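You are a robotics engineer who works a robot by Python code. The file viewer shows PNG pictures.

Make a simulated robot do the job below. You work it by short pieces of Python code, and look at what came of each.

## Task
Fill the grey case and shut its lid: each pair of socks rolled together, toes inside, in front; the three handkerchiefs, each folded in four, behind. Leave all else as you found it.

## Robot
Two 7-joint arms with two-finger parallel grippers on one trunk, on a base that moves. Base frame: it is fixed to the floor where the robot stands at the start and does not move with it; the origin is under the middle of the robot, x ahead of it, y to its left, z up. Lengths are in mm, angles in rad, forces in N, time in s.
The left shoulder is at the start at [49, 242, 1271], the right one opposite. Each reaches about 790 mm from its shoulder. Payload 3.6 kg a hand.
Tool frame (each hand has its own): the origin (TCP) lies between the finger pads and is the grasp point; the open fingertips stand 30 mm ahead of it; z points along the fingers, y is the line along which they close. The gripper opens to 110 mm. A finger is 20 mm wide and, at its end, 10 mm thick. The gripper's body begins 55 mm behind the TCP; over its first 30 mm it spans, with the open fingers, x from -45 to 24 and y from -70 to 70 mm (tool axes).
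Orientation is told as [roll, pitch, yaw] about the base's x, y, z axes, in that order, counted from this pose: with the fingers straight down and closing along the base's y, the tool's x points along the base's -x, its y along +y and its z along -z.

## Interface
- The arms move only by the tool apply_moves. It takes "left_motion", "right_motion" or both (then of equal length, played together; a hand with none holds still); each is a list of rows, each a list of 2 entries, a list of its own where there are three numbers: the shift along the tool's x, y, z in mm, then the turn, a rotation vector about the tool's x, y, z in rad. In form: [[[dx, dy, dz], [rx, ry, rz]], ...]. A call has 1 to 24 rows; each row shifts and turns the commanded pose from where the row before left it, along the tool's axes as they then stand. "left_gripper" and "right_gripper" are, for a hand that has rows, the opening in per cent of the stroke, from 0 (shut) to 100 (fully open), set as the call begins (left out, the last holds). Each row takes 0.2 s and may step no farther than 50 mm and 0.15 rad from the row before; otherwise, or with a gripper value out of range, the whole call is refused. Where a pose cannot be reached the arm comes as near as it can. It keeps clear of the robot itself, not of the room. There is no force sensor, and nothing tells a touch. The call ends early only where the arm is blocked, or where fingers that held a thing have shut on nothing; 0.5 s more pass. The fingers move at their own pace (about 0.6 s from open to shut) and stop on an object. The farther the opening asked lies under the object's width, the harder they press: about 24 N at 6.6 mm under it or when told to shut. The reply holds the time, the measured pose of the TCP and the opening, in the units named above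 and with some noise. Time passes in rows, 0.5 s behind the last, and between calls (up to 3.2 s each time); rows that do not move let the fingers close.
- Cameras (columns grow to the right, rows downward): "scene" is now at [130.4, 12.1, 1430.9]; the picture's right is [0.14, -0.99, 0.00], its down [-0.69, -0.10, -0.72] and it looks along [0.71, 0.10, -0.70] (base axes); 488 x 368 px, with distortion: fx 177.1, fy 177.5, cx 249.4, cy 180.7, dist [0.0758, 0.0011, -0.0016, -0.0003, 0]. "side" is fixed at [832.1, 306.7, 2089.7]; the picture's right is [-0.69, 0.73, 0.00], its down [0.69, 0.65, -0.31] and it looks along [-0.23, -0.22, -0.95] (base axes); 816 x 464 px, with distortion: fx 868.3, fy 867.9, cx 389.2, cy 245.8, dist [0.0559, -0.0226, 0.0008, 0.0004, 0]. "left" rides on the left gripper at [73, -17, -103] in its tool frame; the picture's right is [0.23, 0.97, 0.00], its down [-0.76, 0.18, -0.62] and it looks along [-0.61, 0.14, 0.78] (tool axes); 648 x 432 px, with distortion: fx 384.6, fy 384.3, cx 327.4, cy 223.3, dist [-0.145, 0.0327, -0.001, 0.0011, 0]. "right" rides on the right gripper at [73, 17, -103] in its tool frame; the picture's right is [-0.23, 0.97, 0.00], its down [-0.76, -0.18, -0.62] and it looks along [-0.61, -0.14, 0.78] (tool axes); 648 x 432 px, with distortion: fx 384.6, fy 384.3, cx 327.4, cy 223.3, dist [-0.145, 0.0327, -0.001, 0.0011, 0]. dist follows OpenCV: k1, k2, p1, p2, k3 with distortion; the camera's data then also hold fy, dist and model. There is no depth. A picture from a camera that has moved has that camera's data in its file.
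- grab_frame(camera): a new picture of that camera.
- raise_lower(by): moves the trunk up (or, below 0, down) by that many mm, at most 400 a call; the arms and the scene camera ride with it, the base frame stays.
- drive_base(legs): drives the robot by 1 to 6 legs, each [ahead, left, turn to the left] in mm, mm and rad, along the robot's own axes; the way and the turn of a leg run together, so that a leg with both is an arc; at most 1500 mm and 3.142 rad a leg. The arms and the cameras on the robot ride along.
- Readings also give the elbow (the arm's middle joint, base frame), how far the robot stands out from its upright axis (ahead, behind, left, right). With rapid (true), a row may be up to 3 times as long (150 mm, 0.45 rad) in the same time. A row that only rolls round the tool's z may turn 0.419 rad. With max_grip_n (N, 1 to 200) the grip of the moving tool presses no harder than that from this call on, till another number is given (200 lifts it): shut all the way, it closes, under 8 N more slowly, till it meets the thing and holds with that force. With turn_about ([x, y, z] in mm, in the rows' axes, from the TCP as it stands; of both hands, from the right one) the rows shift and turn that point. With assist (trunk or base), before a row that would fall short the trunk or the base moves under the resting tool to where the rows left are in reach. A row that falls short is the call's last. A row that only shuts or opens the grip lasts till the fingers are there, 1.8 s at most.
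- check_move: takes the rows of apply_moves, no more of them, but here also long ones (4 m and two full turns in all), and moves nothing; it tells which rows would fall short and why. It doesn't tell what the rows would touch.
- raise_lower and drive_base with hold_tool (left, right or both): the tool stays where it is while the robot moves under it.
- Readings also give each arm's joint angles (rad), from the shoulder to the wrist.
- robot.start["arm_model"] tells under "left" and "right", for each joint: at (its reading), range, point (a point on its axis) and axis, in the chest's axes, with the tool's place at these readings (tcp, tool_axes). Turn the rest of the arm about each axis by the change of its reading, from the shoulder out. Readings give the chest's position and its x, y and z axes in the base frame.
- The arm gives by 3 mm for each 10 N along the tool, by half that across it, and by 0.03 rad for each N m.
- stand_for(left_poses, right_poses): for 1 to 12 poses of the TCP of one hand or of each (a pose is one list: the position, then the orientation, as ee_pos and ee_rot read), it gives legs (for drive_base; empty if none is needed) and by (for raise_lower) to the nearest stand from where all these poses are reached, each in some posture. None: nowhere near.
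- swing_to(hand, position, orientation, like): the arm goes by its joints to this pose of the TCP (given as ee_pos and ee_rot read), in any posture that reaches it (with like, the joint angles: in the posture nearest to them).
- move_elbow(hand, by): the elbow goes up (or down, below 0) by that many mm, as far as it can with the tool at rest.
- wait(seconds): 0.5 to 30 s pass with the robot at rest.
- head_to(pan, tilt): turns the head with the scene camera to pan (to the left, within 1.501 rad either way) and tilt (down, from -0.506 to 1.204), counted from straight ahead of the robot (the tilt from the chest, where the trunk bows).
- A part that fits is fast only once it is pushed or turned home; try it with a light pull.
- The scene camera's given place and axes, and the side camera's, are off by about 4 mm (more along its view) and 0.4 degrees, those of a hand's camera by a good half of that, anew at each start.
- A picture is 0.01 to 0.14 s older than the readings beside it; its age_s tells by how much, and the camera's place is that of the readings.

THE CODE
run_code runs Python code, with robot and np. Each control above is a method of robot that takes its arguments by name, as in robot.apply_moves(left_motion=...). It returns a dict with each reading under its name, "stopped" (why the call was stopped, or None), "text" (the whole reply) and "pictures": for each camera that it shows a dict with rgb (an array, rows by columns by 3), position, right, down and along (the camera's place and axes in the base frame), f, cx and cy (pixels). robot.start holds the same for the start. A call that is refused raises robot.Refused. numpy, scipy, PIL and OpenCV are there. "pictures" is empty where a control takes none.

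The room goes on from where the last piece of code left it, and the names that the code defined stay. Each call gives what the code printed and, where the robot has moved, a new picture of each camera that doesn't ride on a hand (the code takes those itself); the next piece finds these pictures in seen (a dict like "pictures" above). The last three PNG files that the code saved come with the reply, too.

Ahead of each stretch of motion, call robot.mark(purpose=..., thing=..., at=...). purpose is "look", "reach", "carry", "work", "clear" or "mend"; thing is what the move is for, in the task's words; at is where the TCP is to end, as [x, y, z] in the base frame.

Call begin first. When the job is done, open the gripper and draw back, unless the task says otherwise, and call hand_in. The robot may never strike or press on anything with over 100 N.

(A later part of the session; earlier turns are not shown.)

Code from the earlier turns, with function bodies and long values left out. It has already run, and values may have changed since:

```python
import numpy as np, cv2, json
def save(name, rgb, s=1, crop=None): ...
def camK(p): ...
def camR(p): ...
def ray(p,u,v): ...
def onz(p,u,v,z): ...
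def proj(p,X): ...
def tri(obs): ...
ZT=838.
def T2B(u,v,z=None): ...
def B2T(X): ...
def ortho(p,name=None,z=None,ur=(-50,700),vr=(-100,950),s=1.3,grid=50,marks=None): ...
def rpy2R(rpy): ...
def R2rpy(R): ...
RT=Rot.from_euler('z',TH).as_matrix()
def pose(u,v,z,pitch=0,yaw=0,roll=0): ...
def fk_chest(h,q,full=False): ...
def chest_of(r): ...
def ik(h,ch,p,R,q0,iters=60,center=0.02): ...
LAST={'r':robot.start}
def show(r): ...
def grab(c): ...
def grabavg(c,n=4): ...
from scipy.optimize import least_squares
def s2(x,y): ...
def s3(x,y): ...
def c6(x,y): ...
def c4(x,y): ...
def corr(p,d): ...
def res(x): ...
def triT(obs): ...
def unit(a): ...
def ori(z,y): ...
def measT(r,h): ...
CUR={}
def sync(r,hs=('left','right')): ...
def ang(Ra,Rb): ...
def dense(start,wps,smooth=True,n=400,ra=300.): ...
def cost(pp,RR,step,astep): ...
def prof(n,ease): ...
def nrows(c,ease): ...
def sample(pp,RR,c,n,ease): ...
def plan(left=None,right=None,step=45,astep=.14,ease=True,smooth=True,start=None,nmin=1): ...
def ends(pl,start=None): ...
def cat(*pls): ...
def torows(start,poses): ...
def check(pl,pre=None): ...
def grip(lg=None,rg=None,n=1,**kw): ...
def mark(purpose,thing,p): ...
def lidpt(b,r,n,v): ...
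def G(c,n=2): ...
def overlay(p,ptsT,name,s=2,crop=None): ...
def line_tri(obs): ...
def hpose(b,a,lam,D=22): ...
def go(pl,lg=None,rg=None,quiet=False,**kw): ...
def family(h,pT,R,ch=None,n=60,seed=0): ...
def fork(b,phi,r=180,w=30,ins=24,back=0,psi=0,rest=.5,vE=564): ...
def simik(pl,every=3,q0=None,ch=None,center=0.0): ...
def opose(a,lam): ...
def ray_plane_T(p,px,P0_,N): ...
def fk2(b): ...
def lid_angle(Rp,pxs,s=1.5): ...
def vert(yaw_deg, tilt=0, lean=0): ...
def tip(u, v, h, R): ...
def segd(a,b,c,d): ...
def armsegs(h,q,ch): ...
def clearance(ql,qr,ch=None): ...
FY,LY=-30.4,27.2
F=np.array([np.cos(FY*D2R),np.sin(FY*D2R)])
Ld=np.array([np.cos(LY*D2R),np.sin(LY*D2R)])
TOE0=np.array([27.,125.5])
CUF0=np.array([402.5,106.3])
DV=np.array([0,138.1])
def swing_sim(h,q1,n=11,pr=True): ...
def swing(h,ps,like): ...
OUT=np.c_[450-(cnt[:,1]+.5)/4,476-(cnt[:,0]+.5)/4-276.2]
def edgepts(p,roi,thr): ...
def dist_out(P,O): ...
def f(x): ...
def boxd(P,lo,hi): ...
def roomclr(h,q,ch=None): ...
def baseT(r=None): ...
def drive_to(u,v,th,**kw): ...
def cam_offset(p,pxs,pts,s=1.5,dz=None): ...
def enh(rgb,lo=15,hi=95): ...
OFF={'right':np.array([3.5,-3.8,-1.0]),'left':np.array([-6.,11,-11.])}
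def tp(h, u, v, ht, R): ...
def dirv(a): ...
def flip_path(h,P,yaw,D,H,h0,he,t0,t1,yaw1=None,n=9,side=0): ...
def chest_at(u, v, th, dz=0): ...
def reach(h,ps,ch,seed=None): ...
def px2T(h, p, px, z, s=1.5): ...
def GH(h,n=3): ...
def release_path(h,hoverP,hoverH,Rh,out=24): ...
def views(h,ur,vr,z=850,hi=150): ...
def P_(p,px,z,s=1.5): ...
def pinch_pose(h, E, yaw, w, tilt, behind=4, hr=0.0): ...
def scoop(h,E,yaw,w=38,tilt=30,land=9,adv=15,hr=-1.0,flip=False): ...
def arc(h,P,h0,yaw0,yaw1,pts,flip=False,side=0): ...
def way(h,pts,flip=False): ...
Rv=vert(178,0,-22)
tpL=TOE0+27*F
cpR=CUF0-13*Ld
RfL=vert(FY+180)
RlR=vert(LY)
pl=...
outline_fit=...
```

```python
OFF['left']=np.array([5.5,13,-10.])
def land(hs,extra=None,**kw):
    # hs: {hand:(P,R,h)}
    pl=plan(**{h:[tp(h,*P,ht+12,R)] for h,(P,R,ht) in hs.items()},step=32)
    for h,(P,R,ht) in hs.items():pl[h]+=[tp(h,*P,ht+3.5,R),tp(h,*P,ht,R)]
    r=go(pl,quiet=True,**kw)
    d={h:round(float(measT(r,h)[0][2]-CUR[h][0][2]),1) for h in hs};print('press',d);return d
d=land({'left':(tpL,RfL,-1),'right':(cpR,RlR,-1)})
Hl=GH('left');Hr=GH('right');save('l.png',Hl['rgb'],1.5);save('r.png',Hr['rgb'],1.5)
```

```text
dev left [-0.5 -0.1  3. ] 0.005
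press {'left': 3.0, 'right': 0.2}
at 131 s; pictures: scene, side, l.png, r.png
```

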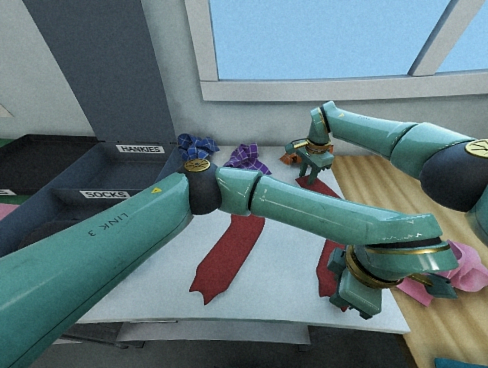

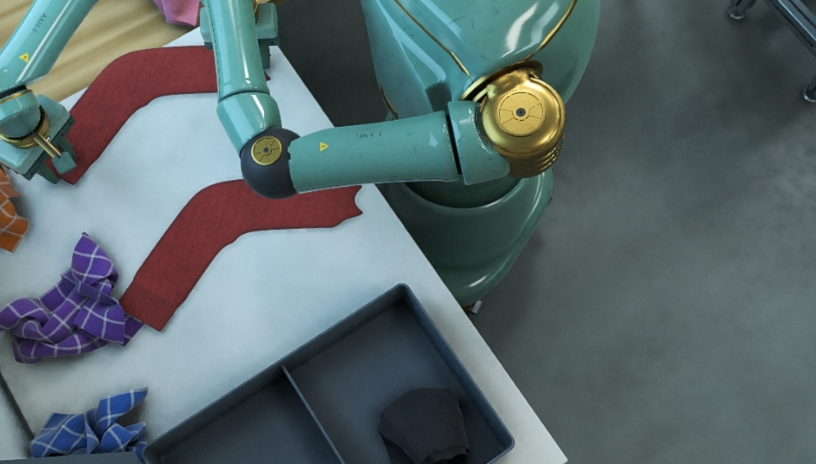

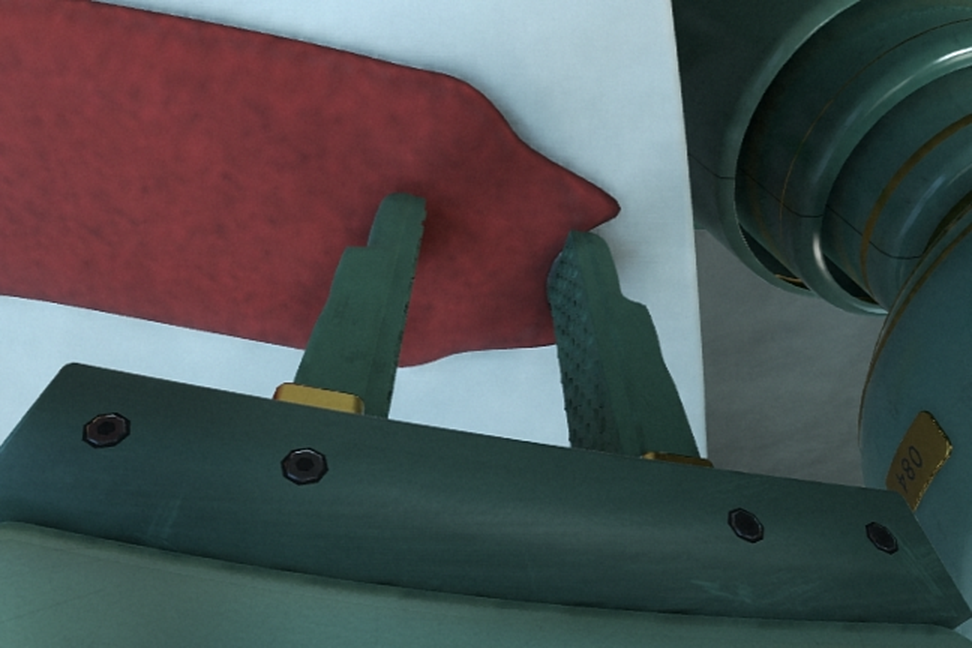

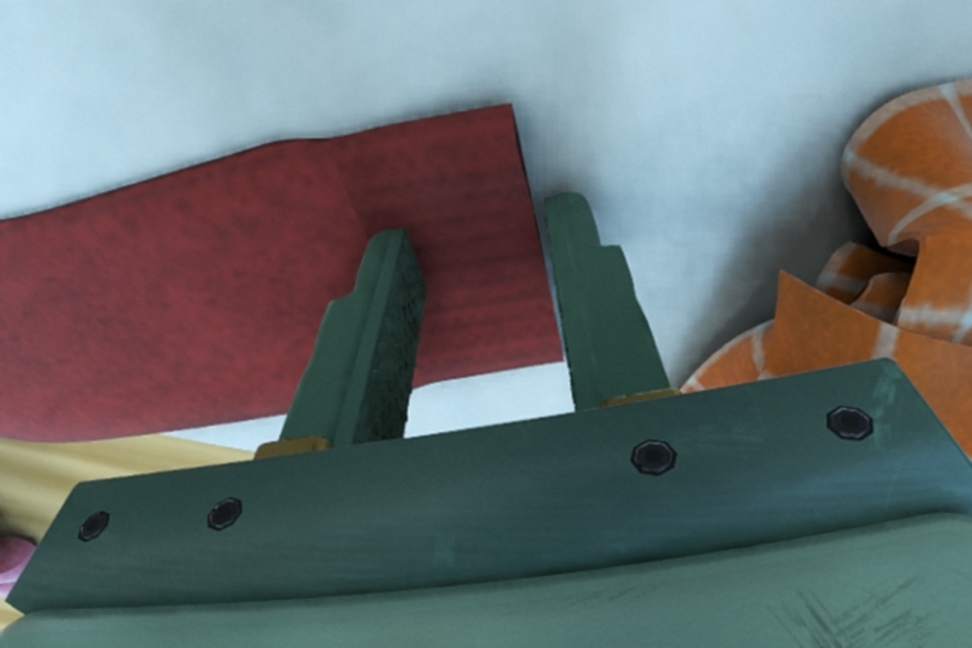

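```python
import inspect
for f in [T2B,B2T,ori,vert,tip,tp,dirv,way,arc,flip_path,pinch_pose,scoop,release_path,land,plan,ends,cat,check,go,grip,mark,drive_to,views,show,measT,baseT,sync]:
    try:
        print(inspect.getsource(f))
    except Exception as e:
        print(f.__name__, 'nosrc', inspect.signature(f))
show()
```

```text
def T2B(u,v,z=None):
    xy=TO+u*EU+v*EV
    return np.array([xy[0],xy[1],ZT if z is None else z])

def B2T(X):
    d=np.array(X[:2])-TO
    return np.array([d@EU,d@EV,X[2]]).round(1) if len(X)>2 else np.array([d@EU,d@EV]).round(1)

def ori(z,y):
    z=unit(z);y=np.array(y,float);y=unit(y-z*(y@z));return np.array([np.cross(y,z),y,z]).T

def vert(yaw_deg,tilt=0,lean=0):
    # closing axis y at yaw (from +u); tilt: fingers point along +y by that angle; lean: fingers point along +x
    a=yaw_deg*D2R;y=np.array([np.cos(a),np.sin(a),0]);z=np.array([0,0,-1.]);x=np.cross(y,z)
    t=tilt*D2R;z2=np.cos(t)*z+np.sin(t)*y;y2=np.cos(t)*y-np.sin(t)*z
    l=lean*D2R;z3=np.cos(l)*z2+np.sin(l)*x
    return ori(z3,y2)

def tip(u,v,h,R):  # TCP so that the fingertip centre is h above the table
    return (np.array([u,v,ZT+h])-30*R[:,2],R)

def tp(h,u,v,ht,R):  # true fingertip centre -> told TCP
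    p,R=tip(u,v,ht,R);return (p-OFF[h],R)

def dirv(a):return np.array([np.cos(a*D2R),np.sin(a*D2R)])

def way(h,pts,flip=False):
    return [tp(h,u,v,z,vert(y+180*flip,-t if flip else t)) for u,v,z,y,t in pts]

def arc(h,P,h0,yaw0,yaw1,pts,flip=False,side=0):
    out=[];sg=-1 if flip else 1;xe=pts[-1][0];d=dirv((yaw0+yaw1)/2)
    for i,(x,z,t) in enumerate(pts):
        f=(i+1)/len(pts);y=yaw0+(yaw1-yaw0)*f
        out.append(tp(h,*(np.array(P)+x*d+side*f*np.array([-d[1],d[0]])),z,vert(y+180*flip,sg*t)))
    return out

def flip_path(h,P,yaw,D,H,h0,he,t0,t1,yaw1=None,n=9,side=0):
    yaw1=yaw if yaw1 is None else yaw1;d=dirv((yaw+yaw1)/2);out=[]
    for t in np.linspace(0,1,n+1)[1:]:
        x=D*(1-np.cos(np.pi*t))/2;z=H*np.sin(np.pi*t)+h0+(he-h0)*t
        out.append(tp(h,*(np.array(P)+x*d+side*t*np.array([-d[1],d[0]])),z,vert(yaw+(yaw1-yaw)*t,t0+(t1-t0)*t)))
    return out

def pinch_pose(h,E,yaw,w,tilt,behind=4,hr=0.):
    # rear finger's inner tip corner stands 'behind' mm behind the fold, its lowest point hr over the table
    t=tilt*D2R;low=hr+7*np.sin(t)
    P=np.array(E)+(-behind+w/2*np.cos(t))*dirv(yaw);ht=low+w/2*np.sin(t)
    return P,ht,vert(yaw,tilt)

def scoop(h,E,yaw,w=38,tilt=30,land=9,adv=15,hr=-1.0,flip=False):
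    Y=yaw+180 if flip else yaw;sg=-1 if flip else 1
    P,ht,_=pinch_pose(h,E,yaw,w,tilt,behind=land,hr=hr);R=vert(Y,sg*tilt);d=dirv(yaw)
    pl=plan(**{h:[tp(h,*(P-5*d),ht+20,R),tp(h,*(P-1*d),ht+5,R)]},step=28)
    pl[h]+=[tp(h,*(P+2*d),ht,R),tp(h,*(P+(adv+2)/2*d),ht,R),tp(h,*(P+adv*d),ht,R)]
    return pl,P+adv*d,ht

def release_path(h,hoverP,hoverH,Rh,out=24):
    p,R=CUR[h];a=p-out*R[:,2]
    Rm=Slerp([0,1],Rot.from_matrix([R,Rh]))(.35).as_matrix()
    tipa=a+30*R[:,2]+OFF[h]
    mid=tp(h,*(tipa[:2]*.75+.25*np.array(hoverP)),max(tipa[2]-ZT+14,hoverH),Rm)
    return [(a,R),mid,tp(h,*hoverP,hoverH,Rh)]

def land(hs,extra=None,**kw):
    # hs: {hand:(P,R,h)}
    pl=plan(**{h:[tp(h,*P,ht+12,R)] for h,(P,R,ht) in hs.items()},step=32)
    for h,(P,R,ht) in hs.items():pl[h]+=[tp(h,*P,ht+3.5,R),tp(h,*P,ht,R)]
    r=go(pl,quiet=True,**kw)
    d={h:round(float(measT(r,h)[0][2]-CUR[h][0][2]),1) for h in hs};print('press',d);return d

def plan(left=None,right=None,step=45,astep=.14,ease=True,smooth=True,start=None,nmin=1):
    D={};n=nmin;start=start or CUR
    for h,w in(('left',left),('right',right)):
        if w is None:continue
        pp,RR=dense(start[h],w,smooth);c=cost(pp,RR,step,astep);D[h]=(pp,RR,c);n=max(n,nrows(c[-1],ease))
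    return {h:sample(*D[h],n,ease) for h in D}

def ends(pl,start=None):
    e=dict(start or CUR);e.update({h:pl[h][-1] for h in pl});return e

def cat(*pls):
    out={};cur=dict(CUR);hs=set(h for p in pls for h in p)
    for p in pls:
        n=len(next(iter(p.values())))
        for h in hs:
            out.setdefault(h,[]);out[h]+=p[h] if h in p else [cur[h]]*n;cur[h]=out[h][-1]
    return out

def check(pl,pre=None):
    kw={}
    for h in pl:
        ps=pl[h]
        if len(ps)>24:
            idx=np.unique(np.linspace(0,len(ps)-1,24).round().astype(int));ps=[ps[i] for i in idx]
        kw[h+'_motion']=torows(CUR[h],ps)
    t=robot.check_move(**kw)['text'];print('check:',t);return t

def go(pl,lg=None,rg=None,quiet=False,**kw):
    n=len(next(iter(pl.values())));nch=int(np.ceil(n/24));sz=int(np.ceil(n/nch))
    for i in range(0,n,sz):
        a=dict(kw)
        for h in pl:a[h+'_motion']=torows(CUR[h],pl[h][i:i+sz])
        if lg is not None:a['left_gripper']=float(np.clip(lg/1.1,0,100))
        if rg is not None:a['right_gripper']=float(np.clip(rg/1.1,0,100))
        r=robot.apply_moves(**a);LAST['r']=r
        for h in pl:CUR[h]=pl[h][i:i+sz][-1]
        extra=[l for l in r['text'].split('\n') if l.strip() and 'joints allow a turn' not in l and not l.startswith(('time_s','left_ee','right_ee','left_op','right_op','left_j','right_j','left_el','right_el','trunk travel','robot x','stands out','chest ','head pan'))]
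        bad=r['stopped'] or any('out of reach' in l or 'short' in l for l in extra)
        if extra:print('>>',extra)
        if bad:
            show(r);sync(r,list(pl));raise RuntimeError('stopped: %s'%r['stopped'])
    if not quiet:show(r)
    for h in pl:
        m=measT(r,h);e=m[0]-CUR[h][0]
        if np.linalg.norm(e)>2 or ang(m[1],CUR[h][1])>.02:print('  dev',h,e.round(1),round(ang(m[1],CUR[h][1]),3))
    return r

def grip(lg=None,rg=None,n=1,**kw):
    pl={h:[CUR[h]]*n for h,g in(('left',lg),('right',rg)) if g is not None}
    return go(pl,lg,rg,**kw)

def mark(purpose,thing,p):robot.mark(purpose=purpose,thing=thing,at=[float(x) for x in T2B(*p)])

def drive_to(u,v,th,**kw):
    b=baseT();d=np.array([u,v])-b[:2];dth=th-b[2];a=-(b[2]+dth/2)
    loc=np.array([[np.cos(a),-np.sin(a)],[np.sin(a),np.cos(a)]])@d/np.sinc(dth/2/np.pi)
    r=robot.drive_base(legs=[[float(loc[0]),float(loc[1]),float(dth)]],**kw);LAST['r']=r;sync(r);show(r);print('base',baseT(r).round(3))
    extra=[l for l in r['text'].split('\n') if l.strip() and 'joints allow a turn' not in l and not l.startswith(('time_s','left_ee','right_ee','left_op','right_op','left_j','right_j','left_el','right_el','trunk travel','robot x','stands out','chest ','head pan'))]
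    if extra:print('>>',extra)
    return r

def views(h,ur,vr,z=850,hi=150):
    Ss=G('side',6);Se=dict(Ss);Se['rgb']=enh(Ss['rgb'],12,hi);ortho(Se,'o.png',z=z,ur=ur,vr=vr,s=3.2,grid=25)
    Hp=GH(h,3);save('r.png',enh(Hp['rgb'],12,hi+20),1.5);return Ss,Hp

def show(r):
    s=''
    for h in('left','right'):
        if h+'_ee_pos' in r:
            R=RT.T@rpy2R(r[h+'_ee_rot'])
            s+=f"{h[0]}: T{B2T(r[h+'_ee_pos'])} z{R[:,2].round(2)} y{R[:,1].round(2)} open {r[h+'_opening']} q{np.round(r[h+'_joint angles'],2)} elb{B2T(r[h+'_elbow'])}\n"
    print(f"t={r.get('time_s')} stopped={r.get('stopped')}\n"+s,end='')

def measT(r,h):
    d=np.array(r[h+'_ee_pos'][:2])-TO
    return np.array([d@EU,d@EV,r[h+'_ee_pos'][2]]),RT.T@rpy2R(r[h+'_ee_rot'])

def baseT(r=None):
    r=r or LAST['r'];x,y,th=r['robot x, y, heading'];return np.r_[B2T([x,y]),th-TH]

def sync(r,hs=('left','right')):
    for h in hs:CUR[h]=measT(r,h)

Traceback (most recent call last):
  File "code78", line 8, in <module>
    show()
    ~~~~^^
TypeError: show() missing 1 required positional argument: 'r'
at 131 s; pictures: none, as the robot has not moved
```

```python
show(LAST['r']);print(baseT())
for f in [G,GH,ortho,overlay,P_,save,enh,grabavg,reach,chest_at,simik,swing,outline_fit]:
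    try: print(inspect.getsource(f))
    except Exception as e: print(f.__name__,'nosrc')
Ss=G('side',4);save('s.png',Ss['rgb'],1.6)
Sc=G('scene',4);save('c.png',Sc['rgb'],2.5)
a=GH('left',2);b=GH('right',2);save('h.png',np.hstack([a['rgb'],b['rgb']]),1.2)
print(OFF,TOE0,CUF0,DV,FY,LY);print(OUT.round(0))
```

```text
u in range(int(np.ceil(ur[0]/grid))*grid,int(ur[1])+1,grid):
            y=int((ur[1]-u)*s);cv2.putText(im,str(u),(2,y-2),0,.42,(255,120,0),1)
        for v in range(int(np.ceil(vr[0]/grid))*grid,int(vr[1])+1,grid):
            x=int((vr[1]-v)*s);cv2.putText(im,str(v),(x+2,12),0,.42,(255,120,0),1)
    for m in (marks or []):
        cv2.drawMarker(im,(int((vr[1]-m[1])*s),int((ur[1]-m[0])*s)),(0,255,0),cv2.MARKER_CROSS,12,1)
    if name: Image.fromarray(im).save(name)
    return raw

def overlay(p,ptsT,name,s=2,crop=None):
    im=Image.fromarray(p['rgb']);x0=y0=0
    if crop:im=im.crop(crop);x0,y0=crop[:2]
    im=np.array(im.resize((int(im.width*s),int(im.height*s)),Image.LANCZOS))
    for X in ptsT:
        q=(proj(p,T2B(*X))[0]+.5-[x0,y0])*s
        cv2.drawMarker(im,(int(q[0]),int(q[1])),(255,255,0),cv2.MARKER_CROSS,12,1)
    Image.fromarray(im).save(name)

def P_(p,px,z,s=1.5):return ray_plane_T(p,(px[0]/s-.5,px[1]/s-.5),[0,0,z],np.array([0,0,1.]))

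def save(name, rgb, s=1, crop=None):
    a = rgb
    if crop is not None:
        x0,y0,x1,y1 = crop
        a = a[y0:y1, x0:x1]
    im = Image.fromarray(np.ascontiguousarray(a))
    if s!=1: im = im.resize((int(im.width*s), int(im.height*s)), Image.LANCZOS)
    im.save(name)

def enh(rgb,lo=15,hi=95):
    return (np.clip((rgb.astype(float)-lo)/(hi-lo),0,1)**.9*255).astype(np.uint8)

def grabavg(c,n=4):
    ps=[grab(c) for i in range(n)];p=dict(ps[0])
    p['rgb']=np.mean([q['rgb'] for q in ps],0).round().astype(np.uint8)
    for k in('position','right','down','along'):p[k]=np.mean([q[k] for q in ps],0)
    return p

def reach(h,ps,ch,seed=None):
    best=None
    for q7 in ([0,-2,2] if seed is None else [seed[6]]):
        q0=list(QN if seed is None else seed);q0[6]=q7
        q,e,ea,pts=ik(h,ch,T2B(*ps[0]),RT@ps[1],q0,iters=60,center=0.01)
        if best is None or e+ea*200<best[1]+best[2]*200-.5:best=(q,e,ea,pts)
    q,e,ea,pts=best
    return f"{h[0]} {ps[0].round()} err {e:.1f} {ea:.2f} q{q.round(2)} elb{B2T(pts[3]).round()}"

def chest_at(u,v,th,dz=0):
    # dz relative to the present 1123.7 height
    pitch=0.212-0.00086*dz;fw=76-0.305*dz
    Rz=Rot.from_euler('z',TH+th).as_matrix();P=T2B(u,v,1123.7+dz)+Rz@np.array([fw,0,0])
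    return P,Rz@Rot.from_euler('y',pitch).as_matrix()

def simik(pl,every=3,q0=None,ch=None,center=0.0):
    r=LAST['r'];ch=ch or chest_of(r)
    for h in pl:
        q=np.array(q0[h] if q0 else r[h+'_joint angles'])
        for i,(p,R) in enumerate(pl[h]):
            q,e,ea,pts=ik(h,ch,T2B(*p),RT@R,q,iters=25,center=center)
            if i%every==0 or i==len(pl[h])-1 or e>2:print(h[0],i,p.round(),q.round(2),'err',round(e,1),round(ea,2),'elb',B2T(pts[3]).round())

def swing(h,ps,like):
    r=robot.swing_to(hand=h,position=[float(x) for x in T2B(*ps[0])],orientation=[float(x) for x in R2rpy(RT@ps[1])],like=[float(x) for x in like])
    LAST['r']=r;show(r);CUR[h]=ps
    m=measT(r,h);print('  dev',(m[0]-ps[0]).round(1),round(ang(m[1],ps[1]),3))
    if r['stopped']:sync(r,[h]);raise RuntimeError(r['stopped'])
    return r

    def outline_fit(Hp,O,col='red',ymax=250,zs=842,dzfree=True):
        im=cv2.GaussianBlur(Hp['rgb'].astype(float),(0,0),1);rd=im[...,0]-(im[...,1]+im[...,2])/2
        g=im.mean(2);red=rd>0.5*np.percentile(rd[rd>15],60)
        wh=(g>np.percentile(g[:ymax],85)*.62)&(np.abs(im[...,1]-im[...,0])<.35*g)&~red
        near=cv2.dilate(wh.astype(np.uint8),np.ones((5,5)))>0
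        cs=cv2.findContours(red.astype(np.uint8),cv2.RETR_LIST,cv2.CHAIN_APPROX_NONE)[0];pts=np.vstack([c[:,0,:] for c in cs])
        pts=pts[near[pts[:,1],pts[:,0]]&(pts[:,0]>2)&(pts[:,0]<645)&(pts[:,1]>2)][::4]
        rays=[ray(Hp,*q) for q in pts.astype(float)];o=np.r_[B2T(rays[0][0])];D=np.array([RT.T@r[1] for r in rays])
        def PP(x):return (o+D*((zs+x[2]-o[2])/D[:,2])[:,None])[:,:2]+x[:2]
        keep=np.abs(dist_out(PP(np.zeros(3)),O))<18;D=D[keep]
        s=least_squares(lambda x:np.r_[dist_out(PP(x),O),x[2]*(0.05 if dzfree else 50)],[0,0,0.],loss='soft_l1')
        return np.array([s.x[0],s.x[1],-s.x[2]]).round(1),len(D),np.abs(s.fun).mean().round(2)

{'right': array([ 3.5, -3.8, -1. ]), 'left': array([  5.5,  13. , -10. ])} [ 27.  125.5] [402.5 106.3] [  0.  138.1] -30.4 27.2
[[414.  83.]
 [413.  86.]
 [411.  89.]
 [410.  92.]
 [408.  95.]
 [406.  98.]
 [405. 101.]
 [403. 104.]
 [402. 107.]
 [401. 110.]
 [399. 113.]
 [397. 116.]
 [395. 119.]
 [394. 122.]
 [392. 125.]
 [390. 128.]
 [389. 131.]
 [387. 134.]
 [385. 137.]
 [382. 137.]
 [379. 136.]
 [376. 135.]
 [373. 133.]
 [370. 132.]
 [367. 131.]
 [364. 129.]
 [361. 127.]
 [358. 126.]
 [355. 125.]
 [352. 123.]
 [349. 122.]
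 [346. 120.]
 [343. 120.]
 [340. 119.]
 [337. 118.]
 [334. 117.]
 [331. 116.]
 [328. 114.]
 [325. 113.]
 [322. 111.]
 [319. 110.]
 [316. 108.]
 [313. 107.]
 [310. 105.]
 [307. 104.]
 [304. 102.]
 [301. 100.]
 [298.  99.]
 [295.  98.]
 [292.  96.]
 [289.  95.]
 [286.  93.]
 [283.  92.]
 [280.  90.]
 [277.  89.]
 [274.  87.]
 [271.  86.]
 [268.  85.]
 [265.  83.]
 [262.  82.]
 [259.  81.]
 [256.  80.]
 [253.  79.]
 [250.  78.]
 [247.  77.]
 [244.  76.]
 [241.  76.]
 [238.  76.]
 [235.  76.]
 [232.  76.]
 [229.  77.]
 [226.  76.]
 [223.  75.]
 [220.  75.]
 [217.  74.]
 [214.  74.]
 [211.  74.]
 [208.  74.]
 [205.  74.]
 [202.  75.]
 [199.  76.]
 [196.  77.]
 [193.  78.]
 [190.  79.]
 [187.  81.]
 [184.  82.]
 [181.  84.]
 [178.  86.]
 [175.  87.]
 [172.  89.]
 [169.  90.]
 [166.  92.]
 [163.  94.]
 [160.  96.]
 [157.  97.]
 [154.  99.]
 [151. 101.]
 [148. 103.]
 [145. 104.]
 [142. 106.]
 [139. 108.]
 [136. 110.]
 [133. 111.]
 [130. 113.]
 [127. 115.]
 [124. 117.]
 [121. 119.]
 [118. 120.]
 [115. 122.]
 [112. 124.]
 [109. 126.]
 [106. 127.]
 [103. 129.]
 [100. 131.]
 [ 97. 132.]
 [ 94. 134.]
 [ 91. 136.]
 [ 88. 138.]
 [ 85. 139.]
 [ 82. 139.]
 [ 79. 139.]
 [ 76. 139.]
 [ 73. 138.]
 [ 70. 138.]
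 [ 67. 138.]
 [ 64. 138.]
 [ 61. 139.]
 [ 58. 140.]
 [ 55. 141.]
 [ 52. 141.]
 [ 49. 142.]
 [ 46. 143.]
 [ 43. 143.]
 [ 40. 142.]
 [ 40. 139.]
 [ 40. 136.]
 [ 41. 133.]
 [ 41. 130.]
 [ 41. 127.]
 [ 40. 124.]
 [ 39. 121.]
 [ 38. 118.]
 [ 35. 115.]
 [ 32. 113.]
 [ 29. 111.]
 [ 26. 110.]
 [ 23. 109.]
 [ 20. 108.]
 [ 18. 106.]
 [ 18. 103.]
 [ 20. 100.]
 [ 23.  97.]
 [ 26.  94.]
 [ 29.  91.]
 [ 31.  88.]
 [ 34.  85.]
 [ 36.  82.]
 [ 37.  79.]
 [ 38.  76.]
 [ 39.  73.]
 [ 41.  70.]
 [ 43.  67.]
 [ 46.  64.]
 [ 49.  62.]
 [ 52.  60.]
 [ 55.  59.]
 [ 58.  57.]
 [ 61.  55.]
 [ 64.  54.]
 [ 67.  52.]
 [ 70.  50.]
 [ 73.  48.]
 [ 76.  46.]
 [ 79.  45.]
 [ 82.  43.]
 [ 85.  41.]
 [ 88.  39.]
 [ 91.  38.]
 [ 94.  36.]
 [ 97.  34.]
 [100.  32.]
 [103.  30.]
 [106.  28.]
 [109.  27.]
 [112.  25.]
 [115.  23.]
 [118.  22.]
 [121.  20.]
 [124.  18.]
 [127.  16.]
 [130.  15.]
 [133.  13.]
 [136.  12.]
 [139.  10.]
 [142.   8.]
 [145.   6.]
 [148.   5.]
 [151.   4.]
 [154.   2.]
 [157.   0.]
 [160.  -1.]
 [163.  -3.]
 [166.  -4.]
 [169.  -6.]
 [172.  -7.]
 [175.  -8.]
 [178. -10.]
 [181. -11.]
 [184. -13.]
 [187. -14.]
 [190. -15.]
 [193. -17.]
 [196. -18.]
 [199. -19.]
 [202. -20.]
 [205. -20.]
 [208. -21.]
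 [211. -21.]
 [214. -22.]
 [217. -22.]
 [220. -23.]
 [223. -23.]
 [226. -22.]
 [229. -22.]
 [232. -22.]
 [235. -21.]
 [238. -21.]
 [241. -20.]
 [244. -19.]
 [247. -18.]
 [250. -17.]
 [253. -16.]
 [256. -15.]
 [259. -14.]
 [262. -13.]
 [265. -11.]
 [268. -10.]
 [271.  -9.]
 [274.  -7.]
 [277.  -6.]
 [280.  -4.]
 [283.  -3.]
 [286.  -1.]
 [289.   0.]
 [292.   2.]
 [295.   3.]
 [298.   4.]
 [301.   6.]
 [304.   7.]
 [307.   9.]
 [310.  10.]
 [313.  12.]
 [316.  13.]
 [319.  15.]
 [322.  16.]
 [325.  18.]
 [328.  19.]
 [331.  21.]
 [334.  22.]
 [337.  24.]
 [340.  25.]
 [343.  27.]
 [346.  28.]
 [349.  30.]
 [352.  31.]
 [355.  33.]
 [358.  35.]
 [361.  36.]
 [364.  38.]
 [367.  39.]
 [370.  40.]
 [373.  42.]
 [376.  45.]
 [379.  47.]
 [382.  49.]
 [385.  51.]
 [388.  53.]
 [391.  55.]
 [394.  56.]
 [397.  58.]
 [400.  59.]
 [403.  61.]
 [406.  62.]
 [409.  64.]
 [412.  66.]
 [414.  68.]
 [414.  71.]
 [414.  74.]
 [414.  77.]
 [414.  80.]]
at 131 s; pictures: s.png, c.png, h.png
```

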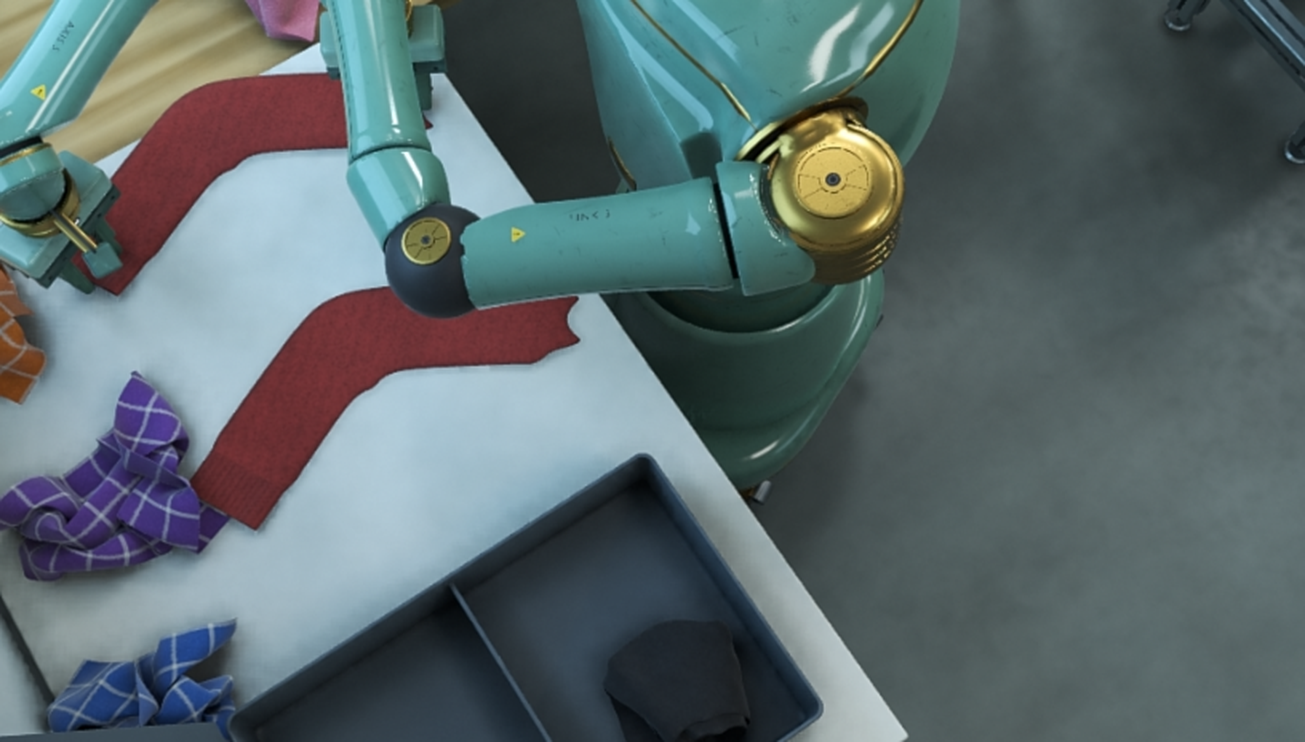

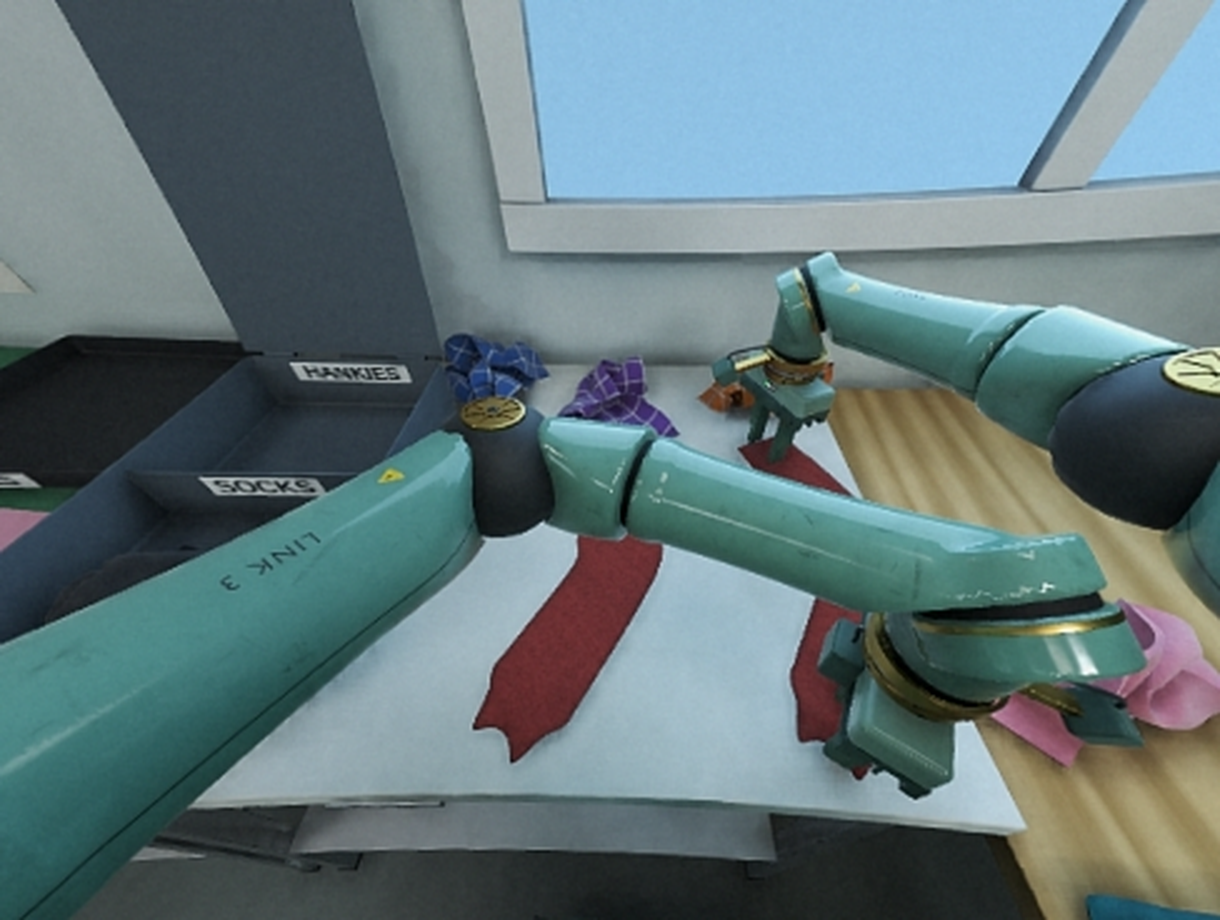

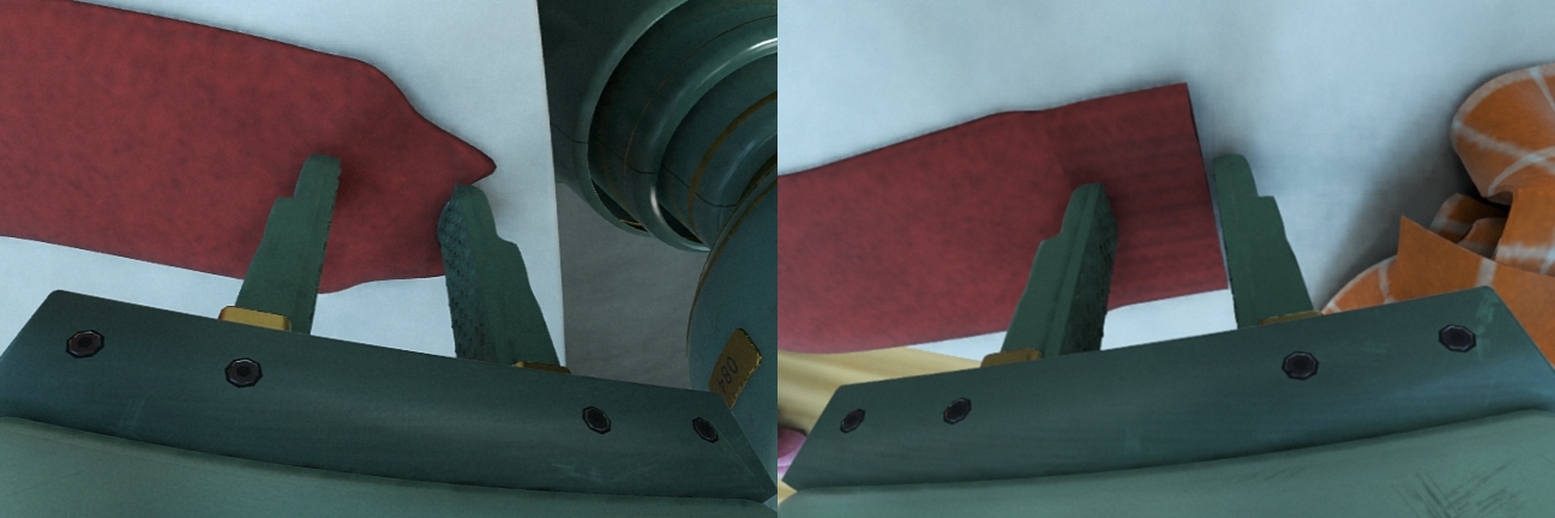

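```python
F=dirv(FY);Ld=dirv(LY)
mark('reach','red sock',[*cpR,ZT+27])
r=go({'right':[tp('right',*cpR,-3.4,RlR)]},quiet=True)
print('press',measT(r,'right')[0][2]-CUR['right'][0][2])
tpL2=tpL+13*F;cpR2=cpR-12*Ld
r=go({'left':[tp('left',*tpL2,-1,RfL)]*2,'right':[tp('right',*cpR2,-3.4,RlR)]*2},lg=0,rg=0)
a=GH('left',2);b=GH('right',2);save('h.png',np.hstack([a['rgb'],b['rgb']]),1.2)
```

```text
dev right [0.2 0.4 2.1] 0.004
press 2.1000000000000227
t=133.3 stopped=None
l: T[ 55.1  92.7 879.6] z[ 0.   -0.01 -1.  ] y[-0.86  0.51 -0.01] open 2.8 q[ 1.63 -0.31 -1.6   1.52 -2.35  1.92 -0.78] elb[ 131.3  372.7 1070.8]
r: T[377.4  98.9 867.6] z[ 0. -0. -1.] y[0.89 0.46 0.  ] open 2.9 q[ 1.79  0.18 -1.86  0.83 -1.86  1.63 -2.02] elb[ 116.6  -16.1 1111. ]
  dev left [-0.9  0.5  2.6] 0.009
  dev right [0.6 0.3 2. ] 0.004
at 133 s; pictures: scene, side, h.png
```

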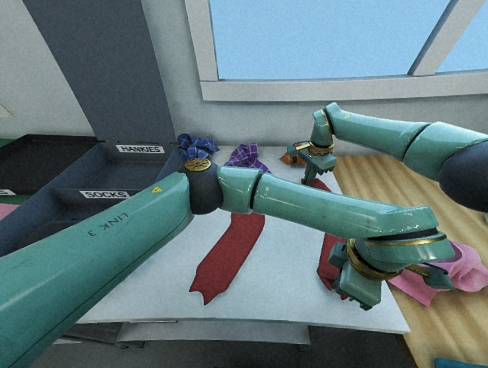

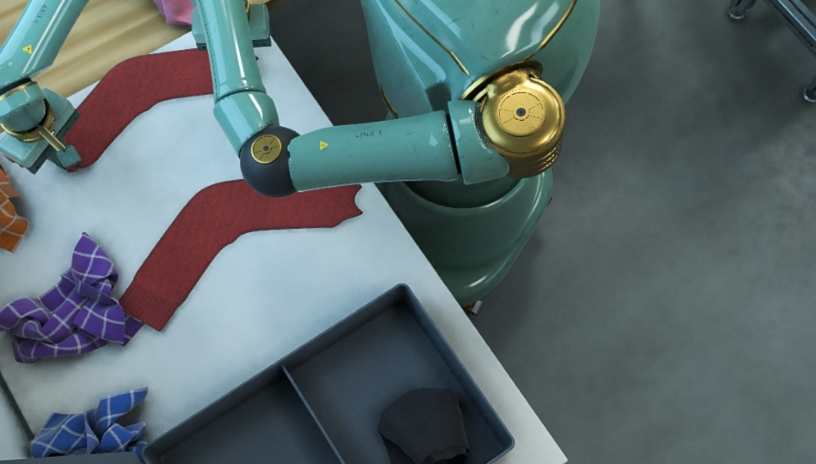

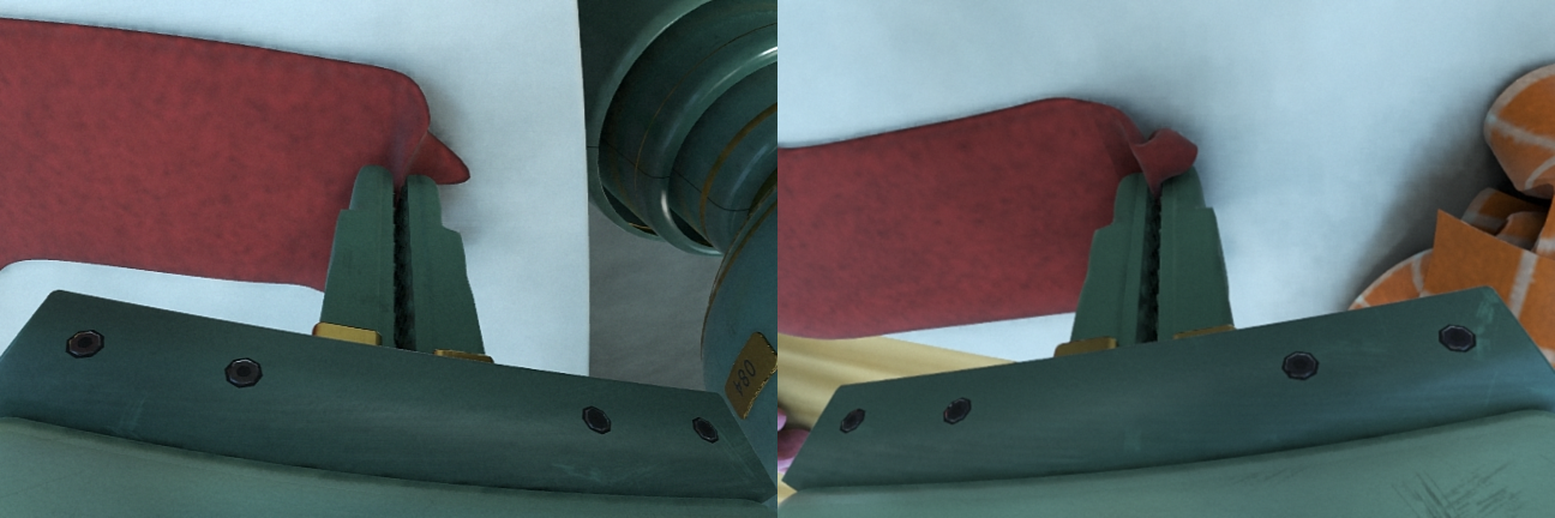

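```python
mark('carry','red sock',[*(cpR2+2*DV),ZT+36])
pl=plan(left=[tp('left',*(tpL2+[0,4]),30,RfL),tp('left',*(tpL2+[0,22]),85,RfL)],right=[tp('right',*(cpR2+[0,4]),30,RlR),tp('right',*(cpR2+[0,22]),85,vert(LY,8))],step=35)
t=check(pl)
if 'every row' in t:
    r=go(pl)
    a=GH('left',2);b=GH('right',2);save('h.png',np.hstack([a['rgb'],b['rgb']]),1.2)
    save('c.png',G('scene',3)['rgb'],2.5)
```

```text
check: every row is in reach
t=134.4 stopped=None
l: T[ 55.7 114.3 963.6] z[ 0. -0. -1.] y[-0.86  0.51 -0.  ] open 2.8 q[ 1.79 -0.26 -1.46  1.62 -2.26  2.06 -0.82] elb[ 142.7  389.1 1123. ]
r: T[373.5 118.4 954.7] z[ 0.12  0.06 -0.99] y[0.88 0.45 0.14] open 2.6 q[ 1.94  0.29 -1.79  1.08 -1.87  1.62 -1.87] elb[ 104.5  -46.7 1160.1]
at 135 s; pictures: scene, side, h.png, c.png
```

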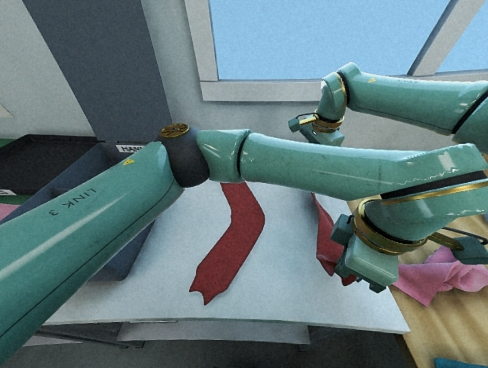

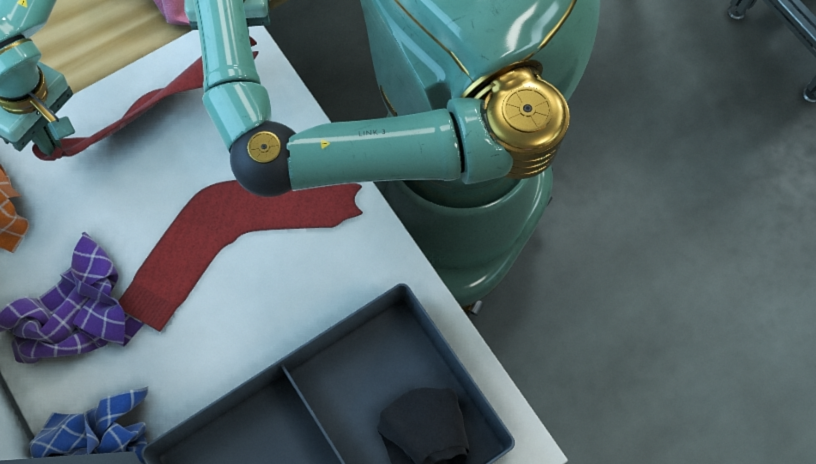

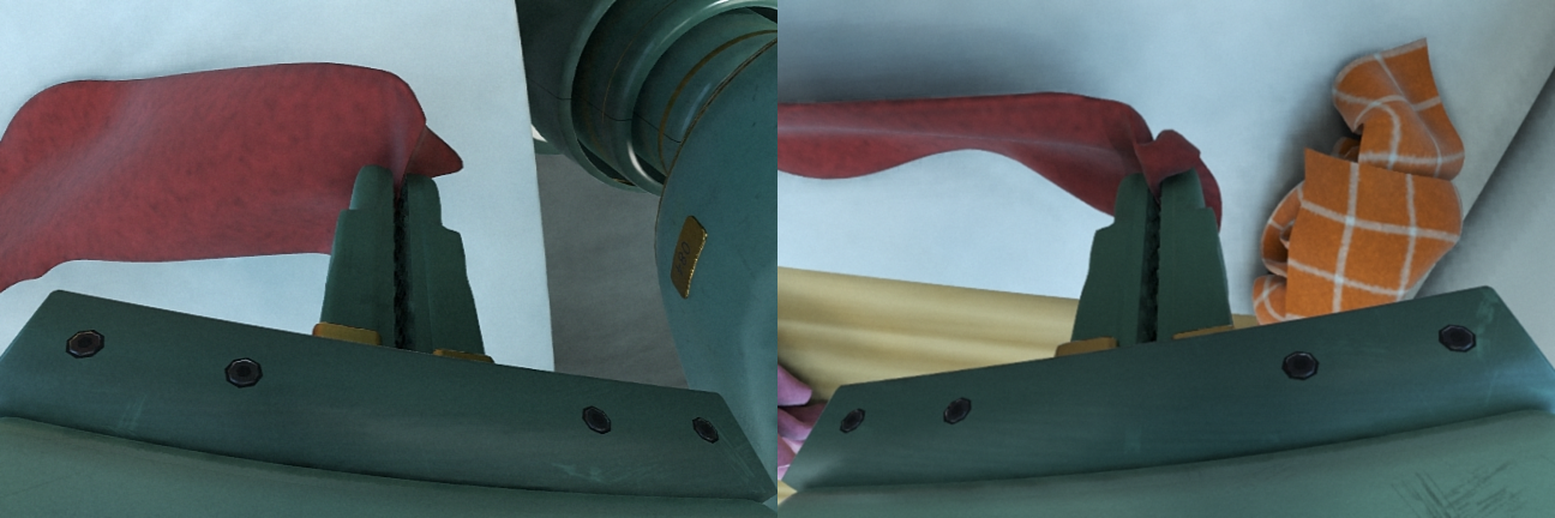

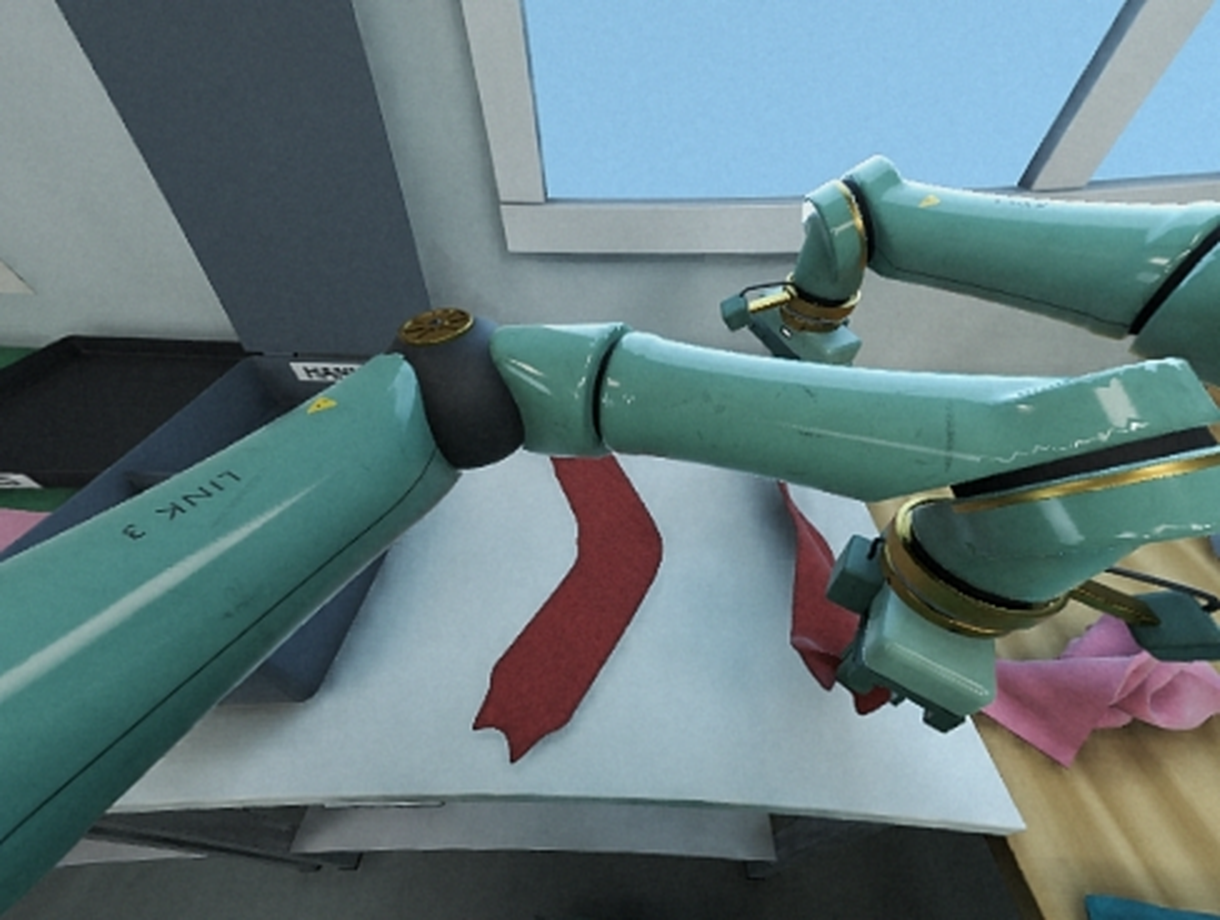

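```python
r=drive_to(-272,445,-0.05)
Ss,Hp=views('left',(-20,480),(150,560),z=842)
```

```text
t=142.3 stopped=None
l: T[ 56.7 279.  963.5] z[ 0. -0. -1.] y[-0.89  0.46 -0.  ] open 2.8 q[ 1.79 -0.26 -1.46  1.62 -2.26  2.06 -0.82] elb[ 128.   557.2 1122.8]
r: T[373.8 301.4 954.2] z[ 0.12  0.07 -0.99] y[0.85 0.5  0.14] open 2.6 q[ 1.94  0.28 -1.79  1.08 -1.87  1.62 -1.87] elb[ 115.3  120.6 1160. ]
base [-2.696e+02  4.419e+02 -4.800e-02]
at 143 s; pictures: scene, side, o.png, r.png
```

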